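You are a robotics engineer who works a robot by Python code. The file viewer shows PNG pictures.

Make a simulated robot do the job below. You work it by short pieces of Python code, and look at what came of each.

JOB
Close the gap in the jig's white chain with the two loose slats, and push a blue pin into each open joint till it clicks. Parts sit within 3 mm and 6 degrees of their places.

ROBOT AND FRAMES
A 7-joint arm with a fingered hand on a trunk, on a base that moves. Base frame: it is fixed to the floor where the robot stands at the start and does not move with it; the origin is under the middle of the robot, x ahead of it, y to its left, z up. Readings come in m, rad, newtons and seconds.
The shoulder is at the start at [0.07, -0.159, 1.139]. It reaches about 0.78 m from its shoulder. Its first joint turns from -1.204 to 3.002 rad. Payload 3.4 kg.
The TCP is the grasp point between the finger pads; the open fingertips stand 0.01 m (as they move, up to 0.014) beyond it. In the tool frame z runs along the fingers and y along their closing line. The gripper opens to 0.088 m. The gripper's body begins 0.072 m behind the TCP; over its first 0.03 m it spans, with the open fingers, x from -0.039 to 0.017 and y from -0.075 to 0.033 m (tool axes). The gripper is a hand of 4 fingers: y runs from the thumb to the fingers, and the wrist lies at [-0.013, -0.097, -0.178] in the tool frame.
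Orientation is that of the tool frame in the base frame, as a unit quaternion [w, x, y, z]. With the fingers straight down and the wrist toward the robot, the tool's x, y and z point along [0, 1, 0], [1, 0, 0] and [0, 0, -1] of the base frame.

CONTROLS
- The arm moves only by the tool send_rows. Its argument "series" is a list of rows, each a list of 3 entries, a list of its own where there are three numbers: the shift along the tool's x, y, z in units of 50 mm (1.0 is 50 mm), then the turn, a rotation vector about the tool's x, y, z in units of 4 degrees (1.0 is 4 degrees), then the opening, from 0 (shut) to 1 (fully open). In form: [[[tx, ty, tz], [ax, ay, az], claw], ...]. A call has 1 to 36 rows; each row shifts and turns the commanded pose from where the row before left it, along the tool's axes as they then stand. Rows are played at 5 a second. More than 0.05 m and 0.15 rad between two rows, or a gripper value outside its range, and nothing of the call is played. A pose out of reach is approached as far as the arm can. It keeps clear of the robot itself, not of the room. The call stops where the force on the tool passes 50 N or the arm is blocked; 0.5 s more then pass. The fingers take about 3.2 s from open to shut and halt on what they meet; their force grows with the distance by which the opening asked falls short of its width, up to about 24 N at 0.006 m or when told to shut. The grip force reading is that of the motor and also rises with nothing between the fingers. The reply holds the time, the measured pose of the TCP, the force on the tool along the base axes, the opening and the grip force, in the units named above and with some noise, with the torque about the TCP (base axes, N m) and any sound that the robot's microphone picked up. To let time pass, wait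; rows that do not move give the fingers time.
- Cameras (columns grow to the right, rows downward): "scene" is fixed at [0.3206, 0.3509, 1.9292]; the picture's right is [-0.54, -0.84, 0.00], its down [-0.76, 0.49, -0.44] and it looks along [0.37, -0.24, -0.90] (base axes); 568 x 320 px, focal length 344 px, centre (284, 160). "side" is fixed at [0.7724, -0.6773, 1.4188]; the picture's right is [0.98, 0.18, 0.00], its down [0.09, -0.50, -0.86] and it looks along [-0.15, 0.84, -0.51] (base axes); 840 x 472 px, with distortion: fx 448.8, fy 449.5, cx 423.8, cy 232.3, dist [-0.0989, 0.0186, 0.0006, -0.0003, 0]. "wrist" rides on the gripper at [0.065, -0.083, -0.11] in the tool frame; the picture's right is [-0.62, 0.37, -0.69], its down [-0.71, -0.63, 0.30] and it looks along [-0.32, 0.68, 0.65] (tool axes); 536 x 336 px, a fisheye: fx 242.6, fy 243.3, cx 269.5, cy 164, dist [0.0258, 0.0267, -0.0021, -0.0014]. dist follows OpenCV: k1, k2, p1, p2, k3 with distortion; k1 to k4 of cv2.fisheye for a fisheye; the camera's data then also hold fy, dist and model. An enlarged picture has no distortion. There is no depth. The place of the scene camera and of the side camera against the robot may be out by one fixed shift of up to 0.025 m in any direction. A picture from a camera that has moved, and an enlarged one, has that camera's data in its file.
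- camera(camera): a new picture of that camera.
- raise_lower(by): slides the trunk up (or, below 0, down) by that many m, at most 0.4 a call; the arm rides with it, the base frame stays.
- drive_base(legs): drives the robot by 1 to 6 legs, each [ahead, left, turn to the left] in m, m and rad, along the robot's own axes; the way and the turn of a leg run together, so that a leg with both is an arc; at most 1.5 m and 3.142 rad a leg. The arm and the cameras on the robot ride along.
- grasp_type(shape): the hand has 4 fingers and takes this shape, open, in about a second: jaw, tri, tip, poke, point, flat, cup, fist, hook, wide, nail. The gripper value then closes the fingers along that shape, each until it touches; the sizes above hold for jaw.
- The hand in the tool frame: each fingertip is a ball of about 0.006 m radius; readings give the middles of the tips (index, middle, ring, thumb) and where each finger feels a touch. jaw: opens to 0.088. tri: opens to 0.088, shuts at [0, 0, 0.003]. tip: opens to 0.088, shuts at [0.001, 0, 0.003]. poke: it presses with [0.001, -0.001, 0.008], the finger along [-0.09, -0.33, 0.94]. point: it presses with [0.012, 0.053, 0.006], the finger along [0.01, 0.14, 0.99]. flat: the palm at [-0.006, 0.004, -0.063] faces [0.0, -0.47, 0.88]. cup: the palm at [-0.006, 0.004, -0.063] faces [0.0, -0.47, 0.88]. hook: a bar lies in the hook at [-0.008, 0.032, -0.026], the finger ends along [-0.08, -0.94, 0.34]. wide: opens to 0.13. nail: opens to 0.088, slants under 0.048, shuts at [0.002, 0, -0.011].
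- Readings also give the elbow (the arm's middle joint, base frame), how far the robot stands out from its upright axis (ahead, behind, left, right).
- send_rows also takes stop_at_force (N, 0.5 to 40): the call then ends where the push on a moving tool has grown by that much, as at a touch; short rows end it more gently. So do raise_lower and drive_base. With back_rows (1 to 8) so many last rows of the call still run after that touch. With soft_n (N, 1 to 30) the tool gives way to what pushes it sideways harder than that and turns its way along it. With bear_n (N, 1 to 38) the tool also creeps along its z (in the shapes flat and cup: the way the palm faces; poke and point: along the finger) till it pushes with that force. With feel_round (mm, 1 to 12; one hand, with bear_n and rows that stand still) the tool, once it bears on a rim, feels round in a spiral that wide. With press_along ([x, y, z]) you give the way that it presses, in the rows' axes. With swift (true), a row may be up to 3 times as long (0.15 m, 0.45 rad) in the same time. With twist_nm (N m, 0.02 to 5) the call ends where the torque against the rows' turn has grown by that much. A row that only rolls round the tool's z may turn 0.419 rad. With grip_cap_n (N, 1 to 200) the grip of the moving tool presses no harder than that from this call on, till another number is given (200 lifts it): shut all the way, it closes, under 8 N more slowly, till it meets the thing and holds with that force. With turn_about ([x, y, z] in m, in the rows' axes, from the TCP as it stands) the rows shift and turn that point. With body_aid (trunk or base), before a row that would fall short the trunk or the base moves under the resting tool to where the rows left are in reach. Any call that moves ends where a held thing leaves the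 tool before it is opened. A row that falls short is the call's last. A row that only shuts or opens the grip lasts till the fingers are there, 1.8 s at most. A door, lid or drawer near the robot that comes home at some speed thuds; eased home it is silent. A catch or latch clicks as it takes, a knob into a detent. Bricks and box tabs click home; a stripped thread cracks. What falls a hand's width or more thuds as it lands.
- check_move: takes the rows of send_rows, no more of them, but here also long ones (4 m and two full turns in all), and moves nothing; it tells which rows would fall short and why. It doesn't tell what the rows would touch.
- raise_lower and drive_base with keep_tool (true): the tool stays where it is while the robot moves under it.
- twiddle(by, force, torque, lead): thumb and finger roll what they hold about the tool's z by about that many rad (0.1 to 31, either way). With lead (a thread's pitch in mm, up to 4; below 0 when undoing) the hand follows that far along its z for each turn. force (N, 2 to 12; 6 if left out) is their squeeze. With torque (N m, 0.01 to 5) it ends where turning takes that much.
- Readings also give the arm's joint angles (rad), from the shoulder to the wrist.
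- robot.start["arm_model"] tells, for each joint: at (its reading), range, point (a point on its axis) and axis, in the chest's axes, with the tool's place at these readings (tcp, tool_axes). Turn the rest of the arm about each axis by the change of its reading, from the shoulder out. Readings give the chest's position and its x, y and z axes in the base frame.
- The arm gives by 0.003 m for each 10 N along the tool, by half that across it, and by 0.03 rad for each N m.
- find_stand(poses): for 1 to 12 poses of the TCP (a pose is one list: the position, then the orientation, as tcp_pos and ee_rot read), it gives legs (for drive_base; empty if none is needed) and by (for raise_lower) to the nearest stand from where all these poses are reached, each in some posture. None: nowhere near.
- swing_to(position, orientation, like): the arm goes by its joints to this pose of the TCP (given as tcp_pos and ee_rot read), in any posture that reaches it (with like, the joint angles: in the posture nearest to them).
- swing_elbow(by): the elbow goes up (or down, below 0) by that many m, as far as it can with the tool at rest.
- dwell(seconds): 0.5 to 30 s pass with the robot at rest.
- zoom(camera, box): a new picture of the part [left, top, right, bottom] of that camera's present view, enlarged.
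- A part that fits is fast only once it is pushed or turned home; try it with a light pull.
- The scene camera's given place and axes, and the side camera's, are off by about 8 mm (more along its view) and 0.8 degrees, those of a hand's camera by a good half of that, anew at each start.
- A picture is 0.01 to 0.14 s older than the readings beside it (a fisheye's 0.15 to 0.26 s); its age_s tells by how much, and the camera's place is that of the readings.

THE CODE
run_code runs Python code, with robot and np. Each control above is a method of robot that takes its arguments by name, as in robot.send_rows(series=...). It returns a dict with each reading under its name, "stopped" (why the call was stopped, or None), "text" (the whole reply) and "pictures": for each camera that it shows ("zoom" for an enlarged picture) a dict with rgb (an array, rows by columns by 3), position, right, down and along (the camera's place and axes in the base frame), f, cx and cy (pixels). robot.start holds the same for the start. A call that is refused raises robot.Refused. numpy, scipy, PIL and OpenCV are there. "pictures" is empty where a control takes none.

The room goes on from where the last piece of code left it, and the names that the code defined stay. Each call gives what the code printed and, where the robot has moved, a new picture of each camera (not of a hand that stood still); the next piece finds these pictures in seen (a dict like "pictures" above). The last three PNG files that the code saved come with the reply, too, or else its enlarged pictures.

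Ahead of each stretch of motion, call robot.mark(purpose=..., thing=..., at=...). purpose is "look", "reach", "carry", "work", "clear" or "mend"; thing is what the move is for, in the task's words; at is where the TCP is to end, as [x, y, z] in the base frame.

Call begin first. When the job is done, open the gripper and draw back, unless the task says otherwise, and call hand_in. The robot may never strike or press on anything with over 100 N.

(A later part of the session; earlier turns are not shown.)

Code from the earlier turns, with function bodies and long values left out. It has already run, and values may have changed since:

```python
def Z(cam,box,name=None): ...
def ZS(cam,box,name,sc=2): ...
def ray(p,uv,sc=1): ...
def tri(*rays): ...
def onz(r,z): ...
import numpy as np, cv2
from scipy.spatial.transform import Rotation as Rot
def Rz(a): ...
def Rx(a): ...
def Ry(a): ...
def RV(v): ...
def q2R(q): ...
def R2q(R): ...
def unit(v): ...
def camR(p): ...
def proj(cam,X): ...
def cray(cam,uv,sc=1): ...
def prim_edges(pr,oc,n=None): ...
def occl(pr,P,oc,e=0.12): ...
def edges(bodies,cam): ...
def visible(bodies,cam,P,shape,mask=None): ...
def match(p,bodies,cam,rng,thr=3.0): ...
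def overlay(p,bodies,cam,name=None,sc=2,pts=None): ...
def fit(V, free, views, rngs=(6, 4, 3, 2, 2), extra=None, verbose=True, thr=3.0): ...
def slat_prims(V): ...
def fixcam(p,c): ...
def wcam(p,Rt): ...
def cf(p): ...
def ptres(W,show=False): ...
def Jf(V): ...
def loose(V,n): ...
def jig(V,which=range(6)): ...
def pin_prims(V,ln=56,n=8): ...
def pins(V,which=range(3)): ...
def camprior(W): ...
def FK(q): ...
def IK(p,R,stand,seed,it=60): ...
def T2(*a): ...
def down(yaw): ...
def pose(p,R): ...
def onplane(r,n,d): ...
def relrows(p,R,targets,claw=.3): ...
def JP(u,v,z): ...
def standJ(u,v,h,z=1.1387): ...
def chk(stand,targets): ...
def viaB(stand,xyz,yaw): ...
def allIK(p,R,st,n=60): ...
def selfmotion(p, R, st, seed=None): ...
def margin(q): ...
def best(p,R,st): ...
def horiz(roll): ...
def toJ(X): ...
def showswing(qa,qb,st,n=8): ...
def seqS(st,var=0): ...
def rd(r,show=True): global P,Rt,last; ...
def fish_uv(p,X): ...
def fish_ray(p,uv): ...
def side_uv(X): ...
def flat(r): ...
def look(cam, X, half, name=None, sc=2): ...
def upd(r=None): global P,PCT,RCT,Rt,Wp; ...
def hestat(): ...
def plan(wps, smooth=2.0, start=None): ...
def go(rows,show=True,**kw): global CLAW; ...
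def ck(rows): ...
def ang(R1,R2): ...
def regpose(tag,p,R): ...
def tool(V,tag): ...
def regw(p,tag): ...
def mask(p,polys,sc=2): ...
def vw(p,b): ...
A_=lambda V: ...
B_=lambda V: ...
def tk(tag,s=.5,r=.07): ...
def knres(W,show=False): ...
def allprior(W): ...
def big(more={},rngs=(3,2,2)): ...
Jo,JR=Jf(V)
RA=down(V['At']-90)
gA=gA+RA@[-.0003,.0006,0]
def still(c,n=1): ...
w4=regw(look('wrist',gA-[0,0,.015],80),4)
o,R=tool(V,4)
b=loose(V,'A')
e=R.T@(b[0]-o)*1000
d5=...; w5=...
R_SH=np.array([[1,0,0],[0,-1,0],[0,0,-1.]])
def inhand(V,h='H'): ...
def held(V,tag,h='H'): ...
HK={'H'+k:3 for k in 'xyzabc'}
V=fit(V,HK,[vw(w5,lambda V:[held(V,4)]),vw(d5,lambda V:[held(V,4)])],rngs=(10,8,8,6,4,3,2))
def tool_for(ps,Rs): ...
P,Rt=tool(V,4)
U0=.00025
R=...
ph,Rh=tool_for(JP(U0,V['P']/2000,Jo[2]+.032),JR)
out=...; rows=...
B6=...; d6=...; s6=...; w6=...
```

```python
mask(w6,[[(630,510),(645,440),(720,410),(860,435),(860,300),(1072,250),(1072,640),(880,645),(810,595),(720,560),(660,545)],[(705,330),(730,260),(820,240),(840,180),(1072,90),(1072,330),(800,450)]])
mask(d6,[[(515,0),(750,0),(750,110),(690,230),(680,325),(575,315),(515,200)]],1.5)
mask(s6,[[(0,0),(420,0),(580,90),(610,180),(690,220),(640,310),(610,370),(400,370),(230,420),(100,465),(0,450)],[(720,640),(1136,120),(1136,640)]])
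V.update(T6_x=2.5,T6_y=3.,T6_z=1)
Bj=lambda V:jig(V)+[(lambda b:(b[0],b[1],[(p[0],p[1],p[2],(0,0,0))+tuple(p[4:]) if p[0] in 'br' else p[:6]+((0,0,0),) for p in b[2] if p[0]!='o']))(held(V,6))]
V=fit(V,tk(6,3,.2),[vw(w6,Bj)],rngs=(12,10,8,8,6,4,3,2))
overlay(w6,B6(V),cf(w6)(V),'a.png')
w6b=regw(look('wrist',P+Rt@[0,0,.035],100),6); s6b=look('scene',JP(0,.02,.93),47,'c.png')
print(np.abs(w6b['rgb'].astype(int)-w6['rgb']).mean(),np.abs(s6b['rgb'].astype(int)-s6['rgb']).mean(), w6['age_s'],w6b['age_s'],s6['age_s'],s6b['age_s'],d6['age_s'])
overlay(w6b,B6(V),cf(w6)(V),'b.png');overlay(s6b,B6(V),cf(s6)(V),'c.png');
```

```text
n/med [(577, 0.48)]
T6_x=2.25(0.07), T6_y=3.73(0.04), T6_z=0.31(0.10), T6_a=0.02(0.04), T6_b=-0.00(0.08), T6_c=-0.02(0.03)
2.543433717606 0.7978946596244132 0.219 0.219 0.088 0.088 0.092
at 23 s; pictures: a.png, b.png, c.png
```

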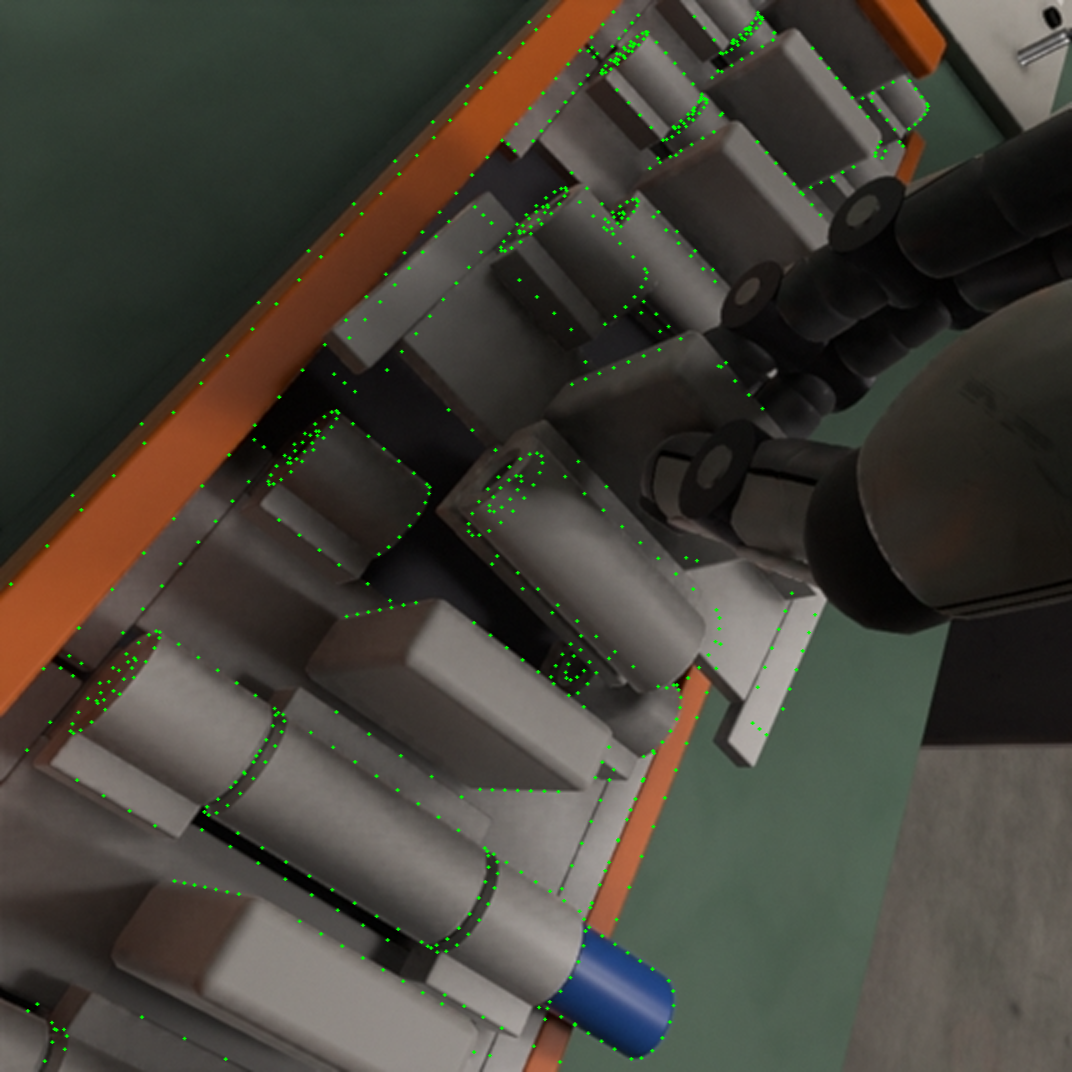

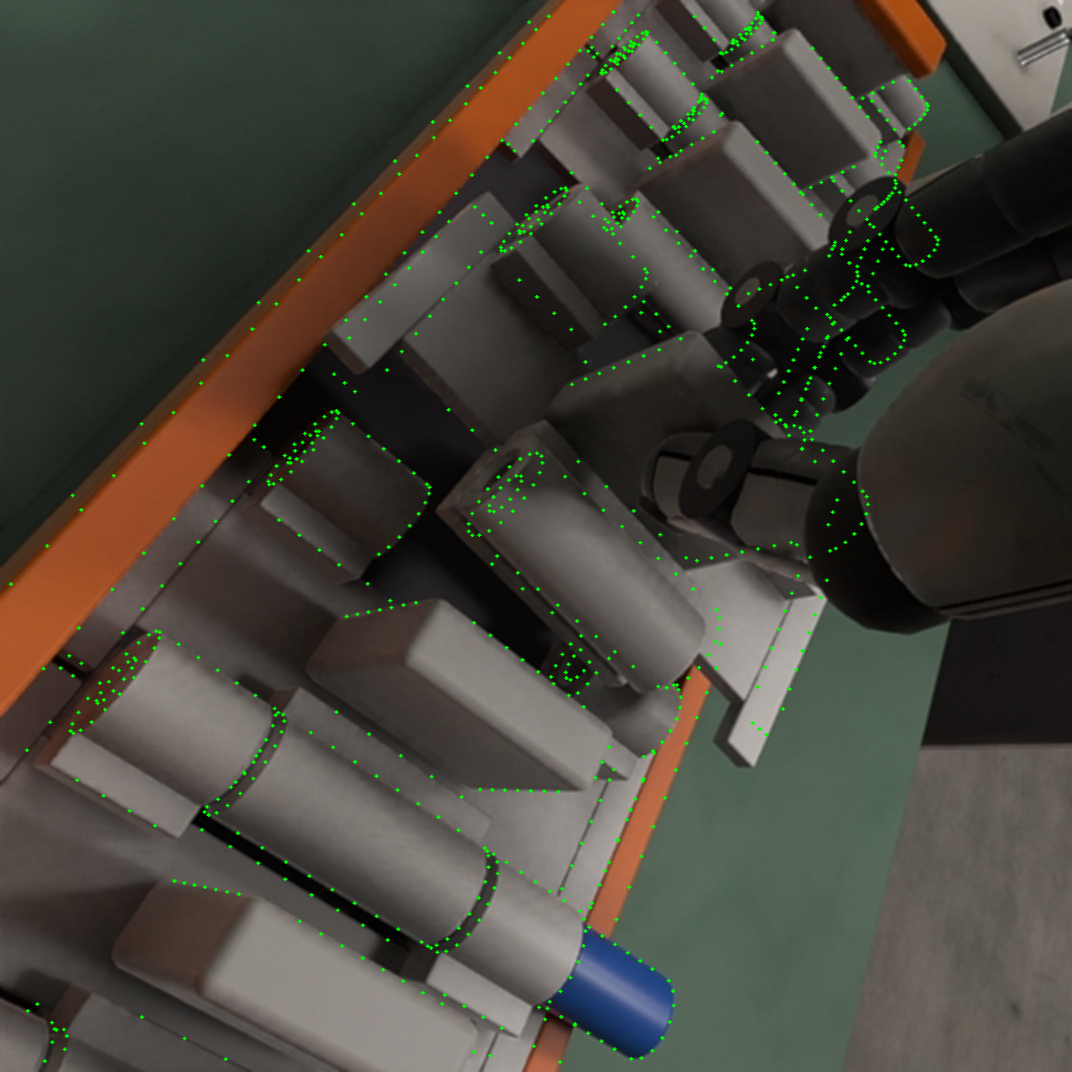

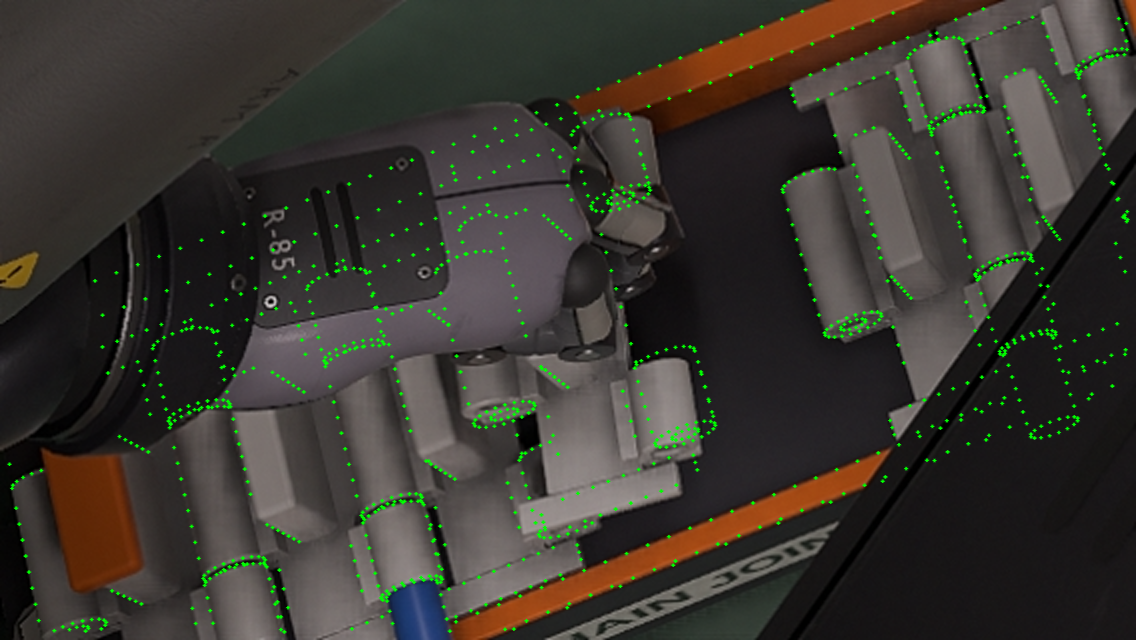

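```python
def ghost(b): return (b[0],b[1],[(p[0],p[1],p[2],(0,0,0))+tuple(p[4:]) if p[0] in 'br' else p[:6]+((0,0,0),) for p in b[2] if p[0]!='o'])
H6=lambda V:[held(V,6)]+[ghost(b) for b in jig(V,[2])]
def pnp(V,free,bodyfn,pts):
    def ex(W):
        o,R,_=bodyfn(W); return np.concatenate([proj(cf(p)(W),o+R@np.array(x)/1000)[0]-(np.array(uv)+.5)/sc for p,x,uv,sc in pts])
    W=fit(V,free,[],rngs=(1,1,1),extra=ex); print(ex(W).round(1)); return W
HK={'H'+k:5 for k in 'xyzabc'}
Vs=pnp(V,HK,lambda V:held(V,6),[(s6,(-48,18.2,4),(524,531),2),(s6,(-48,-18.2,4),(681,488),2),(s6,(39.5,-19,11.2),(620,124),2),(s6,(-39.5,-19,11.2),(670,449),2),(s6,(-19,19,11.2),(493,409),2)])
Vs=fit(Vs,HK,[vw(s6,H6),vw(d6,H6)],rngs=(6,6,4,3,2))
Vw=pnp(V,HK,lambda V:held(V,6),[(w6,(48,18.2,4),(333,330),2),(w6,(48,-18.2,4),(489,192),2),(w6,(-48,18.2,4),(753,766),2),(w6,(-48,-18.2,4),(826,598),2)])
Vw=fit(Vw,HK,[vw(w6,H6)],rngs=(8,6,6,4,3,2),thr=1.5)
overlay(w6,H6(Vw),cf(w6)(V),'a.png');overlay(d6,H6(Vs),cf(d6)(V),'b.png',1.5);overlay(s6,H6(Vs),cf(s6)(V),'c.png');
```

```text
n/med []
Hx=-0.61(1.39), Hy=-1.82(1.08), Hz=30.43(3.75), Ha=1.68(1.97), Hb=2.49(1.71), Hc=4.21(0.52)
[ 0.2  0.9 -0.4  0.9 -0.6  0.3  0.1 -0.6  0.8 -1.5]
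n/med [(146, 0.48), (183, 0.28)]
Hx=-1.50(0.06), Hy=-2.08(0.09), Hz=30.35(0.08), Ha=2.46(0.23), Hb=-0.15(0.12), Hc=4.07(0.11)
n/med []
Hx=-0.99(0.30), Hy=-3.50(0.47), Hz=31.50(0.76), Ha=3.83(0.78), Hb=-0.30(0.68), Hc=4.84(0.41)
[ 0.8 -0.7 -0.5  1.  -0.9  2.2  0.5 -2.8]
n/med [(168, 0.34)]
Hx=-0.38(0.10), Hy=-3.63(0.16), Hz=30.12(0.20), Ha=2.01(0.31), Hb=-0.09(0.15), Hc=4.08(0.12)
at 23 s; pictures: a.png, b.png, c.png
```

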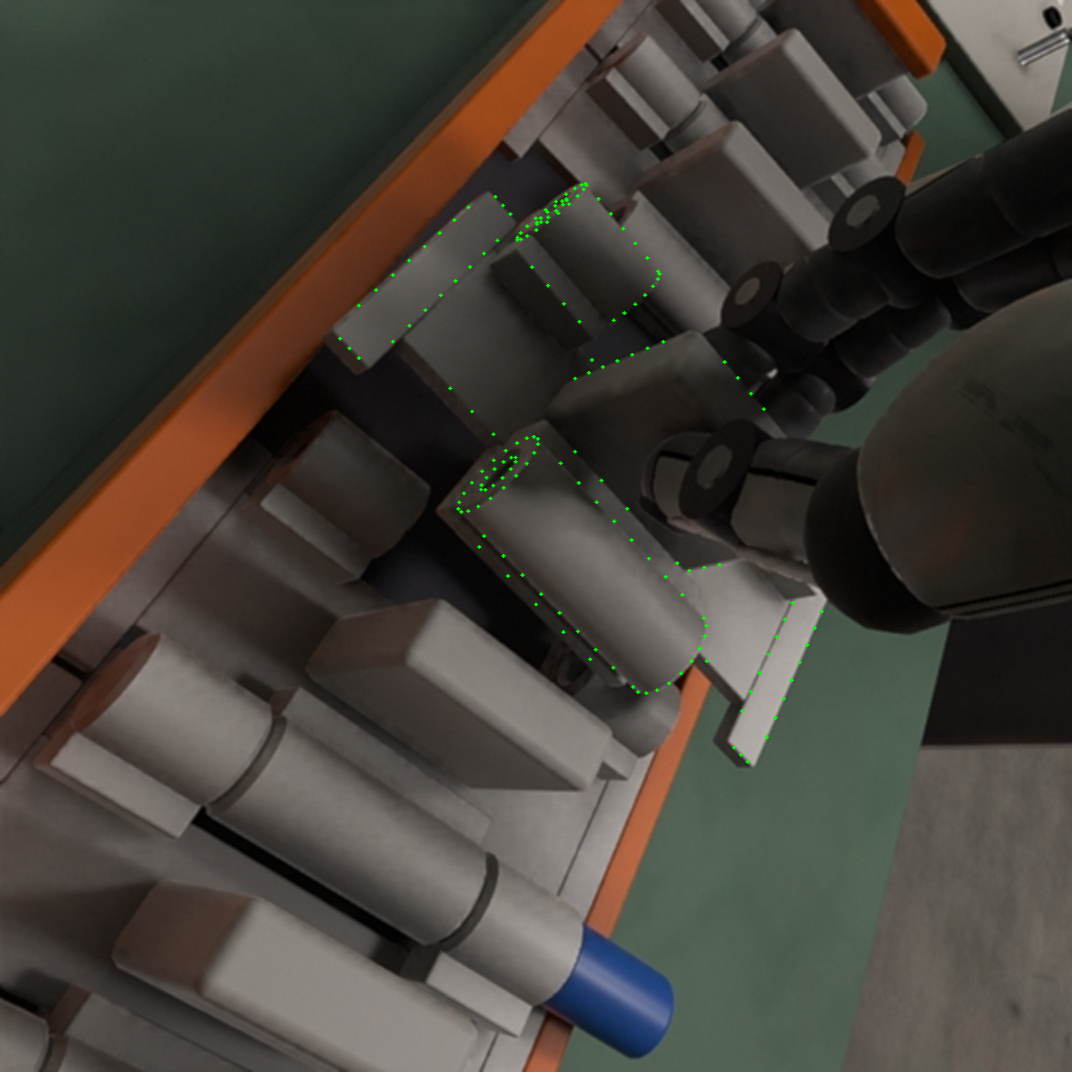

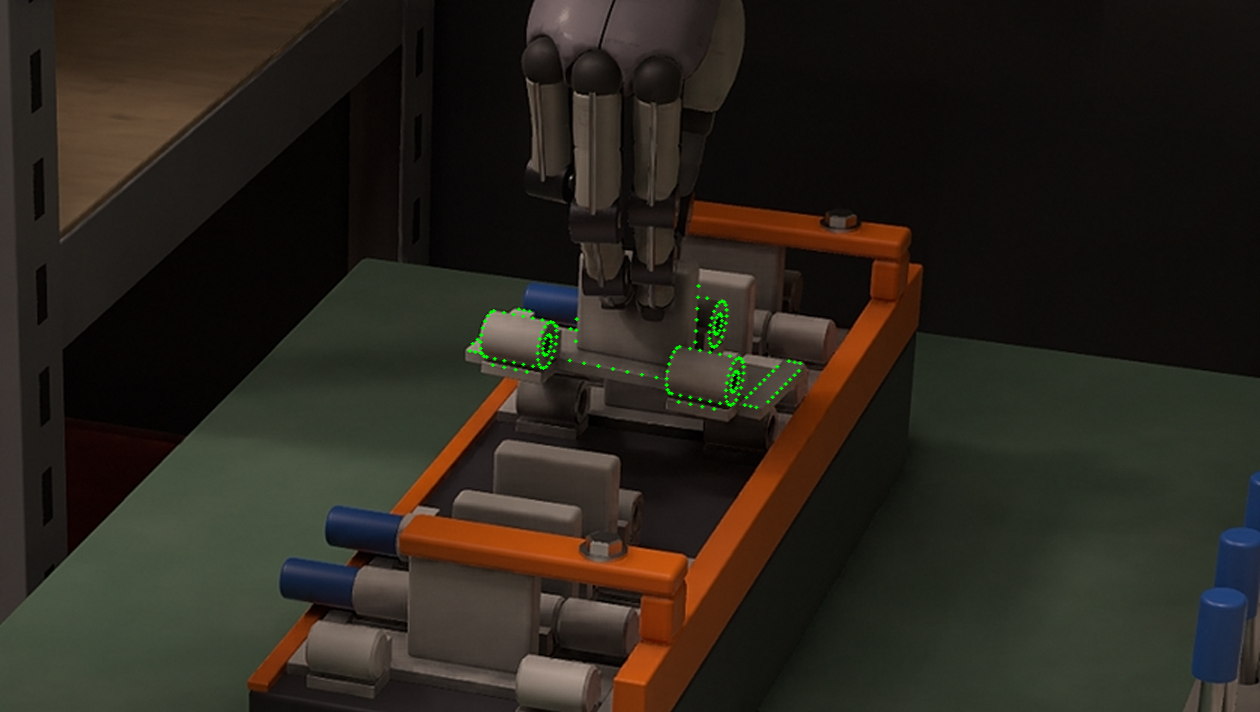

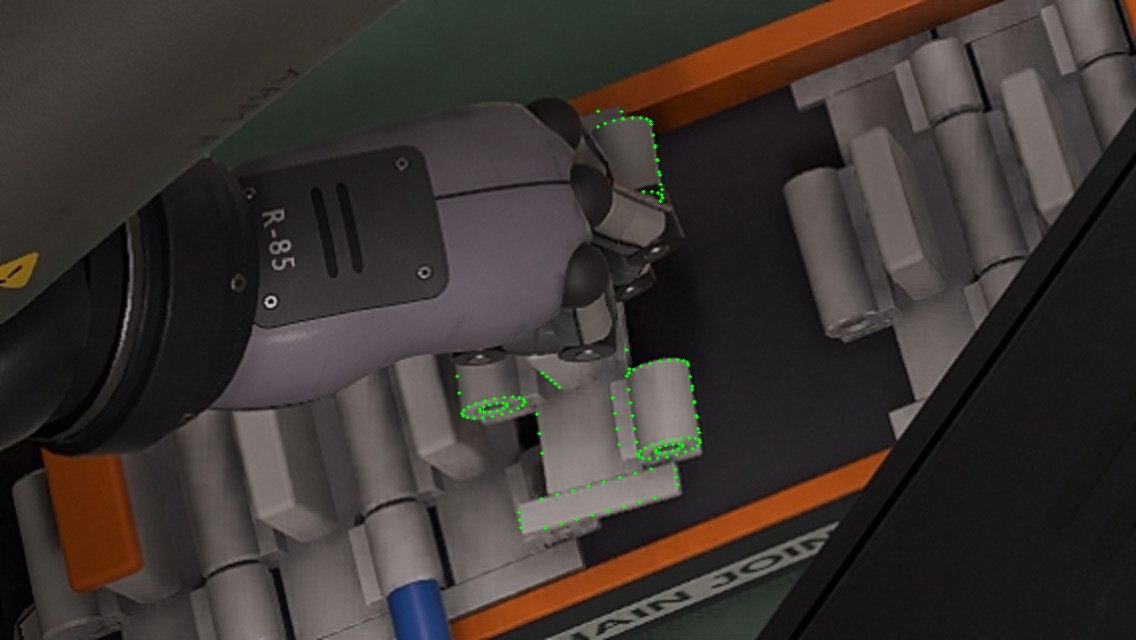

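```python
V=dict(Vs)
Vj=fit({**V,**{k:Vw[k] for k in HK}},{**HK,**tk(6,3,1)},[vw(w6,B6),vw(s6,H6),vw(d6,H6)],rngs=(6,5,4,3,2,2),thr=1.5)
def rel(b):
    o,R=Jf(V); return (R.T@(b[0]-o)*1000).round(2),np.degrees(Rot.from_matrix(R.T@b[1]).as_rotvec()).round(2)
for n,W in dict(fixed=Vs,wrist=Vw,joint=Vj).items(): print(n,*rel(held(W,6)))
Vw2=fit(Vw,{**HK,**tk(6,3,1)},[vw(w6,B6)],rngs=(4,3,2,2),thr=1.5); print(*rel(held(Vw2,6)))
overlay(w6,B6(Vj),cf(w6)(Vj),'a.png');overlay(d6,H6(Vj),cf(d6)(V),'b.png',1.5);overlay(s6,H6(Vj),cf(s6)(V),'c.png');
```

```text
n/med [(762, 0.53), (151, 0.49), (193, 0.5)]
Hx=-1.39(0.05), Hy=-1.98(0.08), Hz=31.27(0.09), Ha=0.61(0.21), Hb=-0.45(0.11), Hc=4.09(0.08), T6_x=2.09(0.06), T6_y=3.70(0.04), T6_z=0.56(0.09), T6_a=0.09(0.05), T6_b=-0.25(0.08), T6_c=-0.04(0.03)
fixed [ 1.04 19.55 32.23] [ 1.12  0.38 -6.44]
wrist [ 2.22 21.06 32.42] [ 0.68  0.33 -6.45]
joint [ 1.11 19.43 31.55] [-0.59  0.49 -6.48]
n/med [(760, 0.48)]
Hx=-0.40(0.10), Hy=-3.66(0.16), Hz=30.10(0.19), Ha=2.07(0.30), Hb=-0.13(0.15), Hc=4.09(0.12), T6_x=2.28(0.07), T6_y=3.72(0.04), T6_z=0.31(0.10), T6_a=0.01(0.05), T6_b=0.02(0.09), T6_c=-0.04(0.03)
[ 2.22 21.08 32.43] [ 0.72  0.39 -6.47]
at 23 s; pictures: a.png, b.png, c.png
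```

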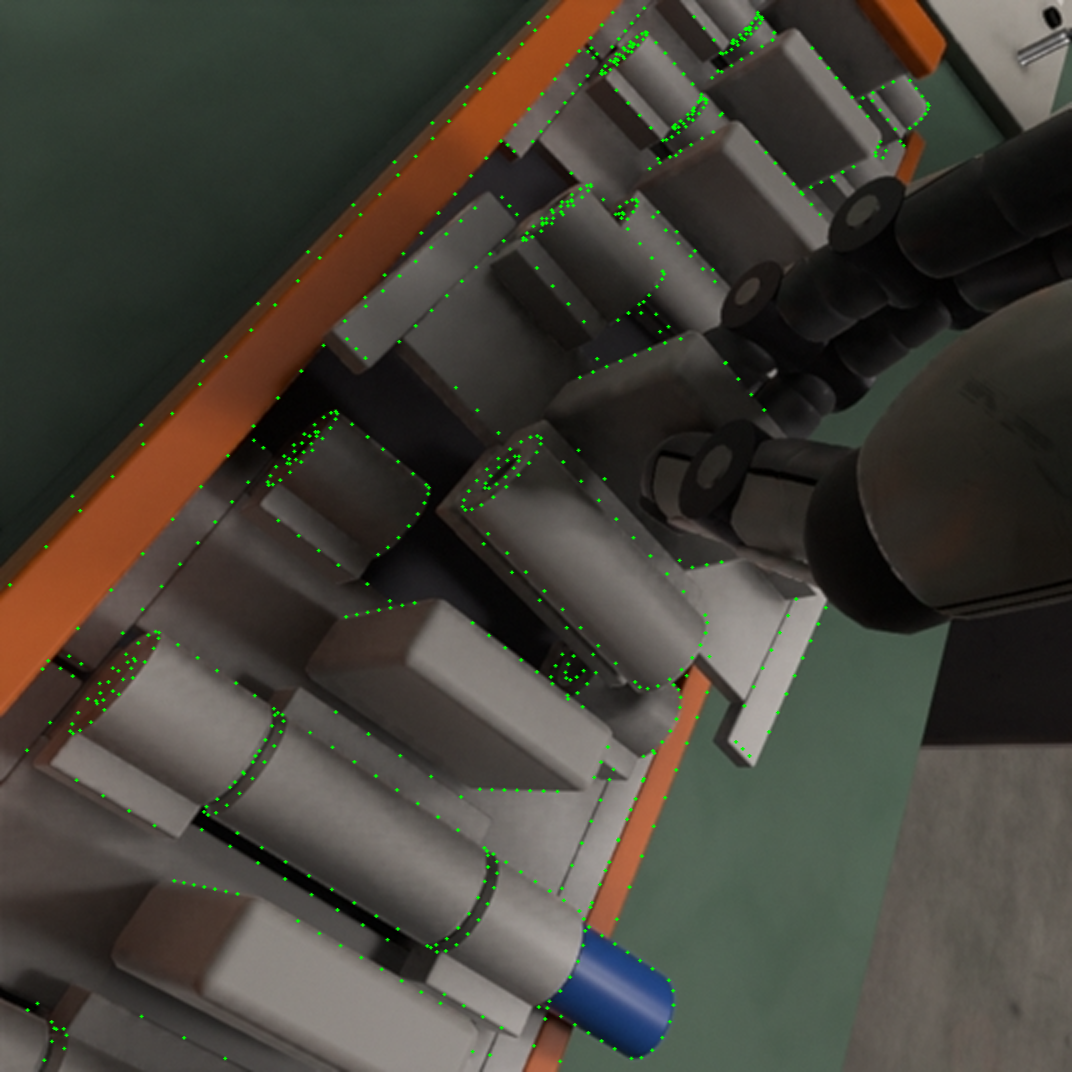

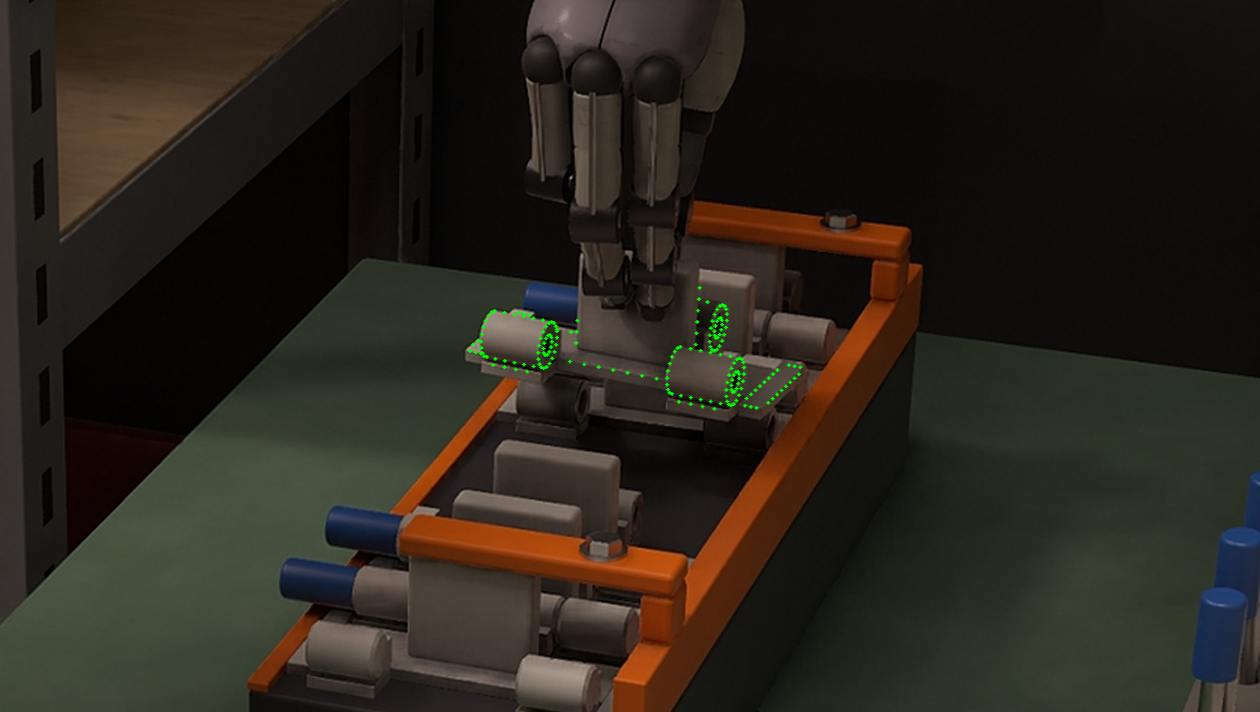

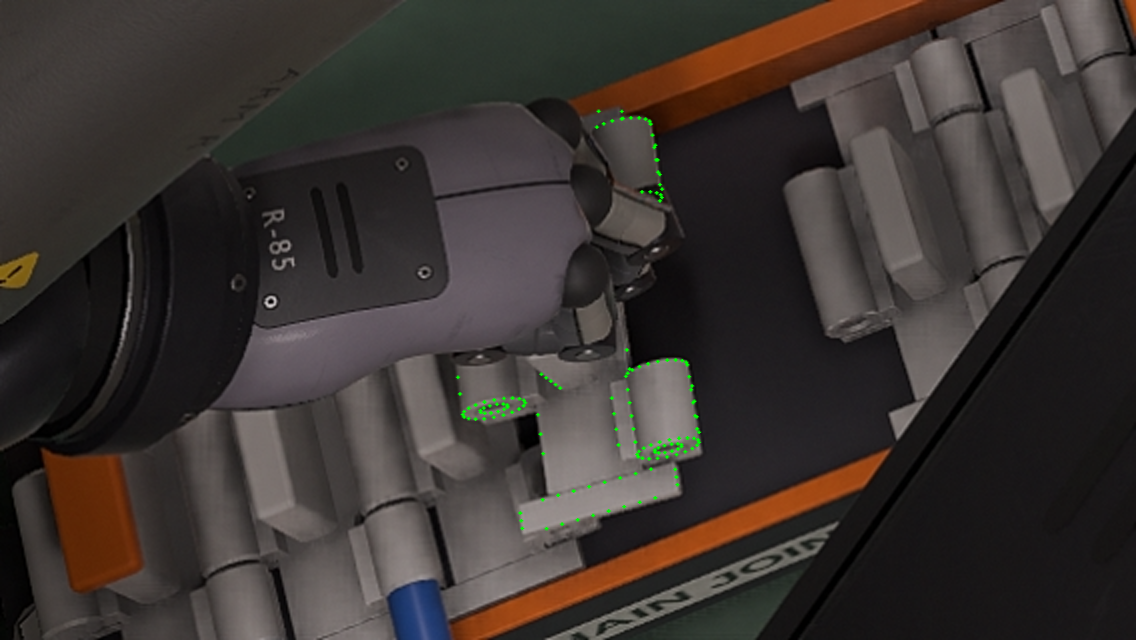

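```python
r=rd(robot.dwell(seconds=0.5),False); upd(r); print(r['tcp_pos'],r['fingertips'],r['joint angles'],P,toJ(P))
w7=regw(look('wrist',P+Rt@[0,0,.035],100),7); d7=look('side',JP(0,.02,.935),68); s7=look('scene',JP(0,.02,.93),47)
w7['mask']=w6['mask'];d7['mask']=d6['mask'];s7['mask']=s6['mask']
def BH(tag): return lambda V:[held(V,tag)]+jig(V)
def HH(tag): return lambda V:[held(V,tag)]+[ghost(b) for b in jig(V,[2])]
V.update({k:Vw[k] for k in HK})
overlay(w7,BH(7)(V),cf(w7)(V),'a.png');overlay(d7,HH(7)(V),cf(d7)(V),'b.png',1.5);overlay(s7,HH(7)(V),cf(s7)(V),'c.png');
```

```text
[0.6891, 0.4981, 0.9651] [[0.0068, 0.0069, 0.0042], [-0.0057, 0.0066, 0.0029], [-0.0212, -0.0036, -0.055], [0.0006, -0.0099, 0.0027]] [1.78, -0.274, 1.044, 1.122, 2.161, 1.819, 0.173] [0.6876 0.4978 0.9632] [0.0013 0.0141 0.9632]
at 24 s; pictures: scene, wrist, side, a.png, b.png, c.png
```

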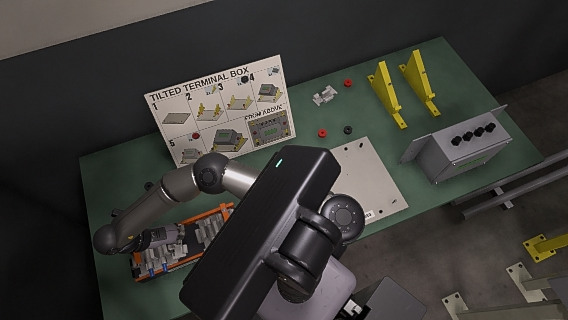

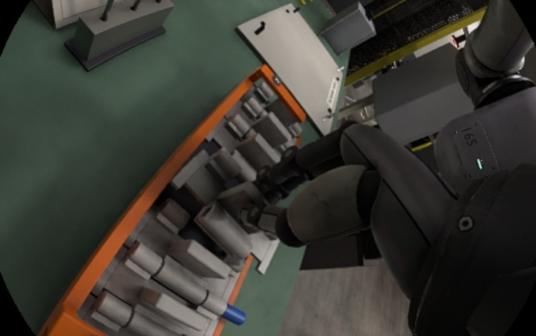

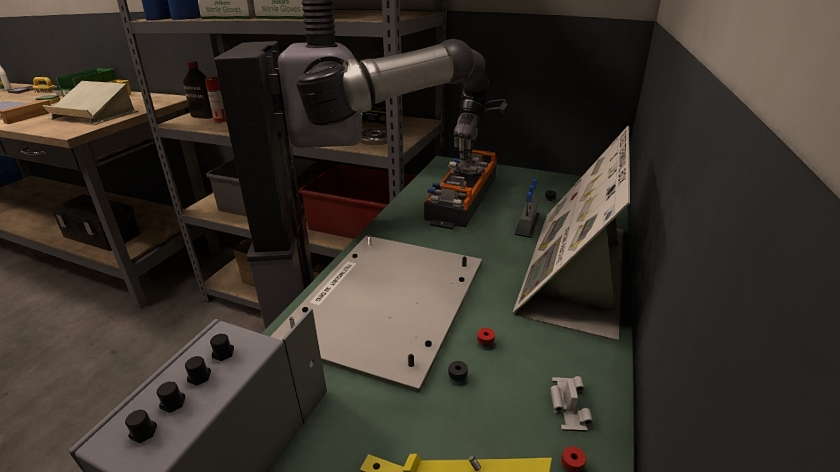

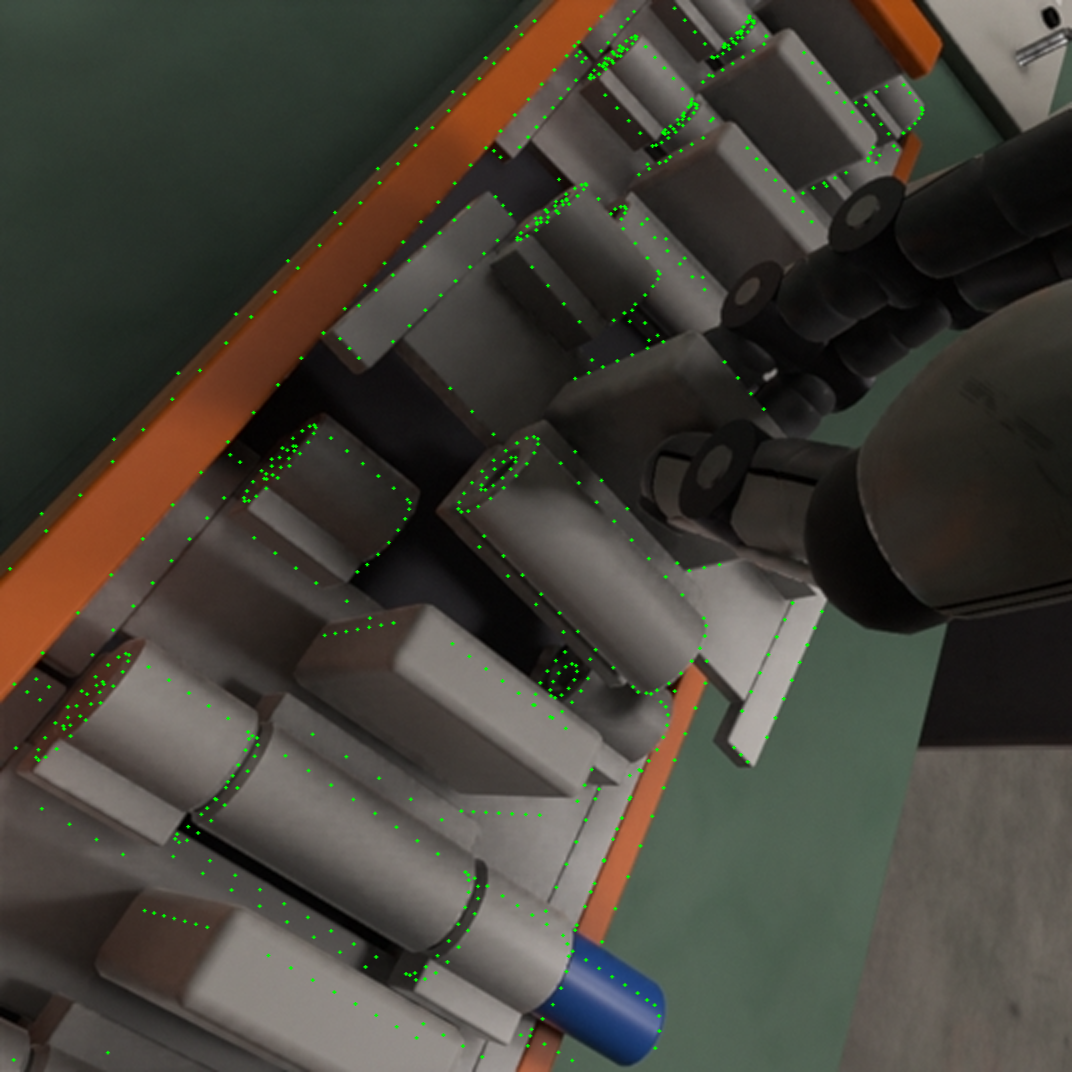

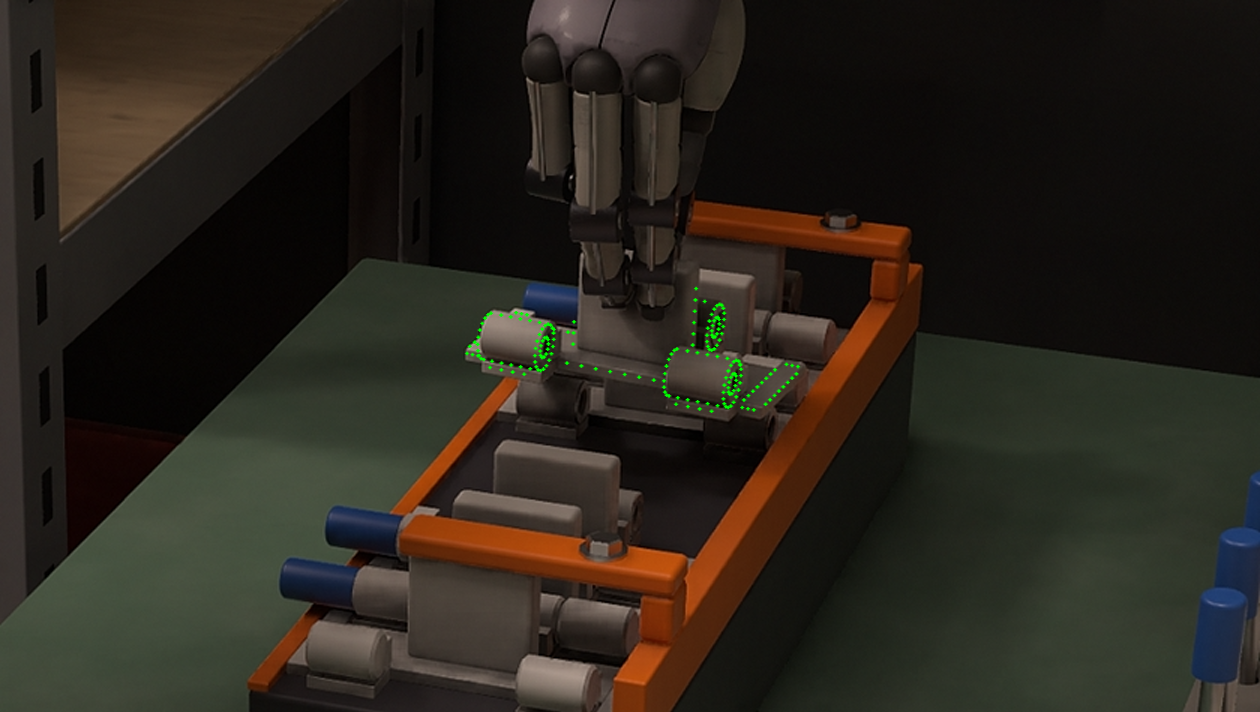

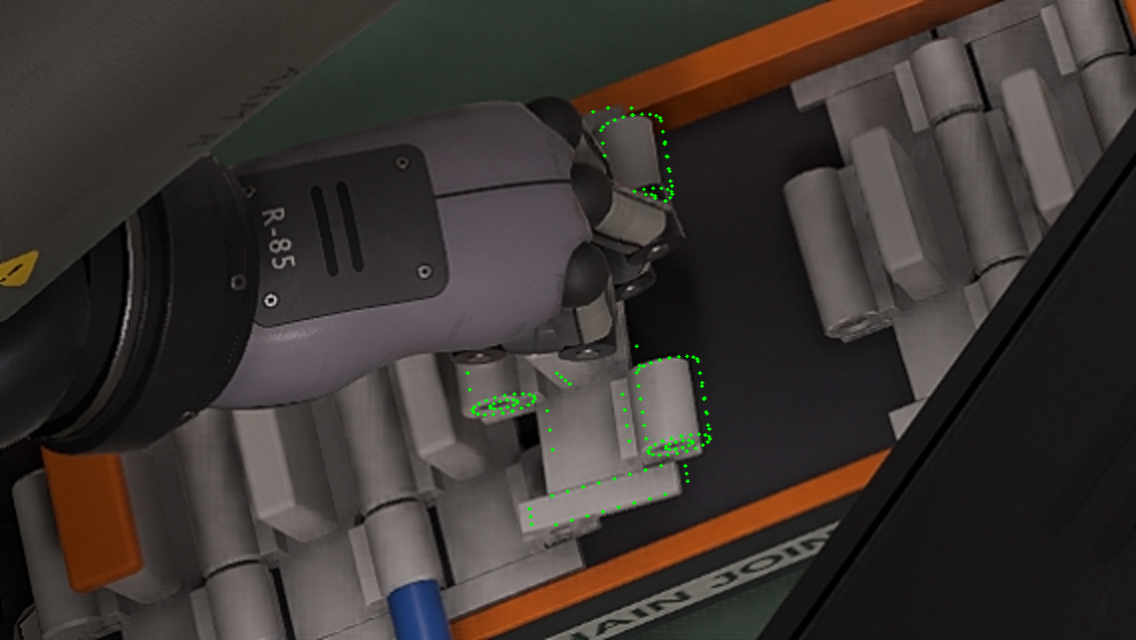

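```python
V.update(T7_x=.8,T7_y=2.,T7_z=0)
V=fit(V,tk(7,3,.2),[vw(w7,BH(7)),vw(s7,HH(7)),vw(d7,HH(7))],rngs=(8,6,5,4,3),thr=1.5)
V=fit(V,{**HK,**tk(7,3,.2)},[vw(w7,BH(7)),vw(s7,HH(7)),vw(d7,HH(7))],rngs=(4,3,2,2),thr=1.5)
print(*rel(held(V,7)))
P,Rt=tool(V,7)
p1,R1=tool_for(JP(U0,V['P']/2000-.0002,Jo[2]+.0235),JR)
rows,out=plan([(p1,R1,0,.004,.04)]); rows+=still(0,2); ck(rows)
```

```text
n/med [(784, 0.49), (154, 0.5), (195, 0.49)]
T7_x=0.73(0.04), T7_y=2.37(0.04), T7_z=0.19(0.05), T7_a=0.04(0.04), T7_b=0.06(0.05), T7_c=0.04(0.02)
n/med [(763, 0.49), (149, 0.48), (193, 0.48)]
Hx=-0.53(0.05), Hy=-3.49(0.07), Hz=30.45(0.08), Ha=2.22(0.16), Hb=-0.21(0.09), Hc=4.10(0.07), T7_x=0.83(0.05), T7_y=2.41(0.04), T7_z=0.46(0.08), T7_a=0.09(0.04), T7_b=0.01(0.06), T7_c=0.01(0.03)
[ 1.12 19.48 32.36] [ 0.94  0.47 -6.49]
7 rows: every row is in reach
at 24 s; pictures: scene, wrist, side
```

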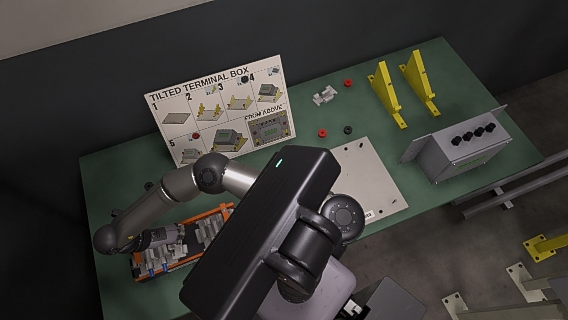

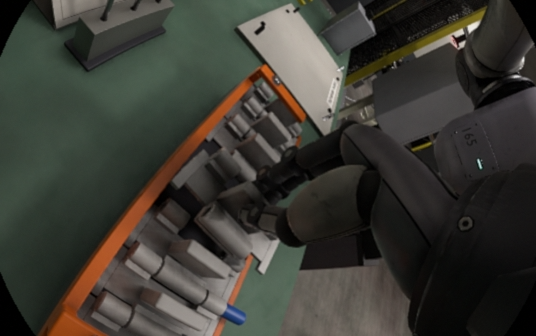

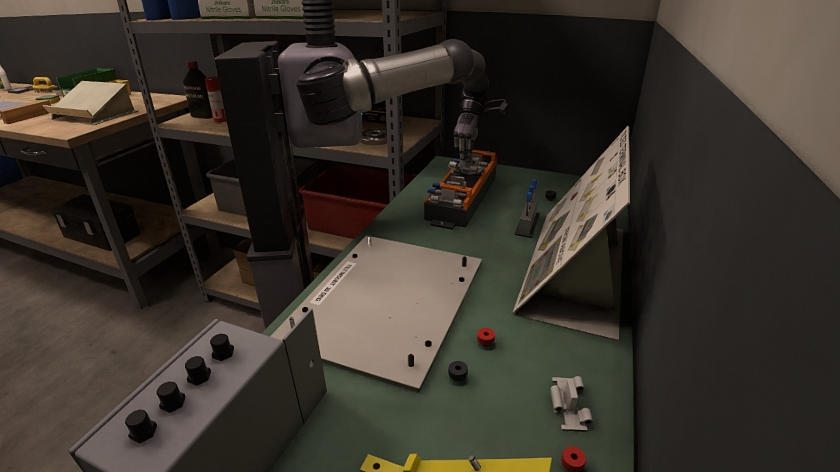

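```python
def handmask(p,tag,grow=.003):
    o,R=tool(V,tag); cam=cf(p)(V); t=p['tips']; m=np.zeros(p['rgb'].shape[:2],np.uint8)
    caps=[]
    for i,x in((0,.012),(1,-.009)):
        a=t[i]; b=a+[0,.012,-.011]; c=np.array([x,.022+a[1]*.6,-.032]); d=np.array([x,.015,-.075])
        caps+=[(a,b,.008),(b,c,.0095),(c,d,.011)]
    caps+=[([-.028,.018,-.036],[-.028,.015,-.075],.011),([-.028,.018,-.036],[-.024,-.005,-.038],.01)]
    a=t[3]; caps+=[(a,a+[.003,-.010,-.016],.009),(a+[.003,-.010,-.016],[.008,-.035,-.048],.011),([.008,-.035,-.048],[.005,-.04,-.095],.017)]
    for x in(-.025,-.01,.005): caps.append(([x,.01,-.08],[x,-.05,-.125],.02))
    caps+=[([-.013,-.065,-.135],[-.013,-.097,-.178],.043),([-.013,-.097,-.178],[-.013,-.13,-.22],.045)]
    if np.linalg.norm(cam[0]-o)>.25: caps+=[([.07,-.093,-.12],[0,-.075,-.145],.024)]
    for a,b,r in caps:
        for s in np.linspace(0,1,12):
            X=o+R@(np.array(a)*(1-s)+np.array(b)*s); z=(X-cam[0])@cam[1][:,2]
            if z<.04: continue
            u=proj(cam,X)[0]
            if np.abs(u).max()<5000: cv2.circle(m,(int(u[0]),int(u[1])),int((r+grow)*cam[2]/z),1,-1)
    p['mask']=m>0
TAG=7
def measure_slat(c,show=True,rngs=(8,6,5,4,3),init=None):
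    global TAG,V,P,Rt,cur
    TAG+=1; t=TAG
    w=regw(look('wrist',P+Rt@[0,0,.035],100),t); d=look('side',c,68); s=look('scene',c,47)
    if init is None: init=[V[f'T{t-1}_{k}'] for k in 'xyz']
    for k,x in zip('xyz',init): V[f'T{t}_{k}']=float(x)
    w['mask']=w6['mask']; handmask(d,t,.001); handmask(s,t,.001); cur=(w,d,s)
    vs=[vw(w,BH(t)),vw(s,HJ(t)),vw(d,HJ(t))]
    V=fit(V,tk(t,3,.2),vs,rngs=rngs,thr=1.5,verbose=False)
    V=fit(V,{**HK,**tk(t,3,.2)},vs,rngs=(5,4,3,2,2),thr=1.5)
    print('slat in jig frame',*rel(held(V,t))); P,Rt=tool(V,t)
    if show:
        for (p,c_,b),n in zip(vs,'abc'): overlay(p,b(V),c_(V),n+'.png',1.5 if n=='c' else 2)
def HJ(tag): return lambda V:[held(V,tag)]+[ghost(b) for b in jig(V)]
go(rows); measure_slat(JP(0,.02,.93))
```

```text
time_s: 25.3
tcp_pos: [0.6876, 0.5013, 0.9556]
contact_force: [0.6, 0.8, -0.5]
mean force: [-0.31, -0.23, -0.64]
ft_torque: [0.02, 0.03, 0.02]
width: 0.0006
grasp_force: 23.4
fingertips: [[0.0055, 0.0066, 0.0043], [-0.0057, 0.0066, 0.0029], [-0.0212, -0.0036, -0.055], [0.0006, -0.0099, 0.0027]]
touch: [[0.0053, 0.004, 0.0036], [-0.0056, 0.0026, 0.0031], -, [0.0007, -0.0063, 0.0029]]
joint angles: [1.772, -0.302, 1.028, 1.131, 2.11, 1.813, 0.099]
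elbow: [0.6576, 0.3347, 1.2405]
joints allow a turn about the tool's z of: [3.316, -4.887]
stopped: None | P [0.6875 0.4999 0.9547] jig [0.0009 0.0162 0.9547]
n/med [(765, 0.5), (133, 0.29), (197, 0.48)]
Hx=-1.55(0.05), Hy=-3.64(0.07), Hz=30.46(0.08), Ha=2.49(0.17), Hb=-1.12(0.11), Hc=6.14(0.08), T8_x=-1.02(0.05), T8_y=1.70(0.04), T8_z=0.29(0.08), T8_a=0.05(0.04), T8_b=-0.10(0.07), T8_c=-0.07(0.02)
slat in jig frame [-2.17 20.14 23.55] [ 0.4   1.11 -2.38]
at 25 s; pictures: scene, wrist, side, a.png, b.png, c.png
```

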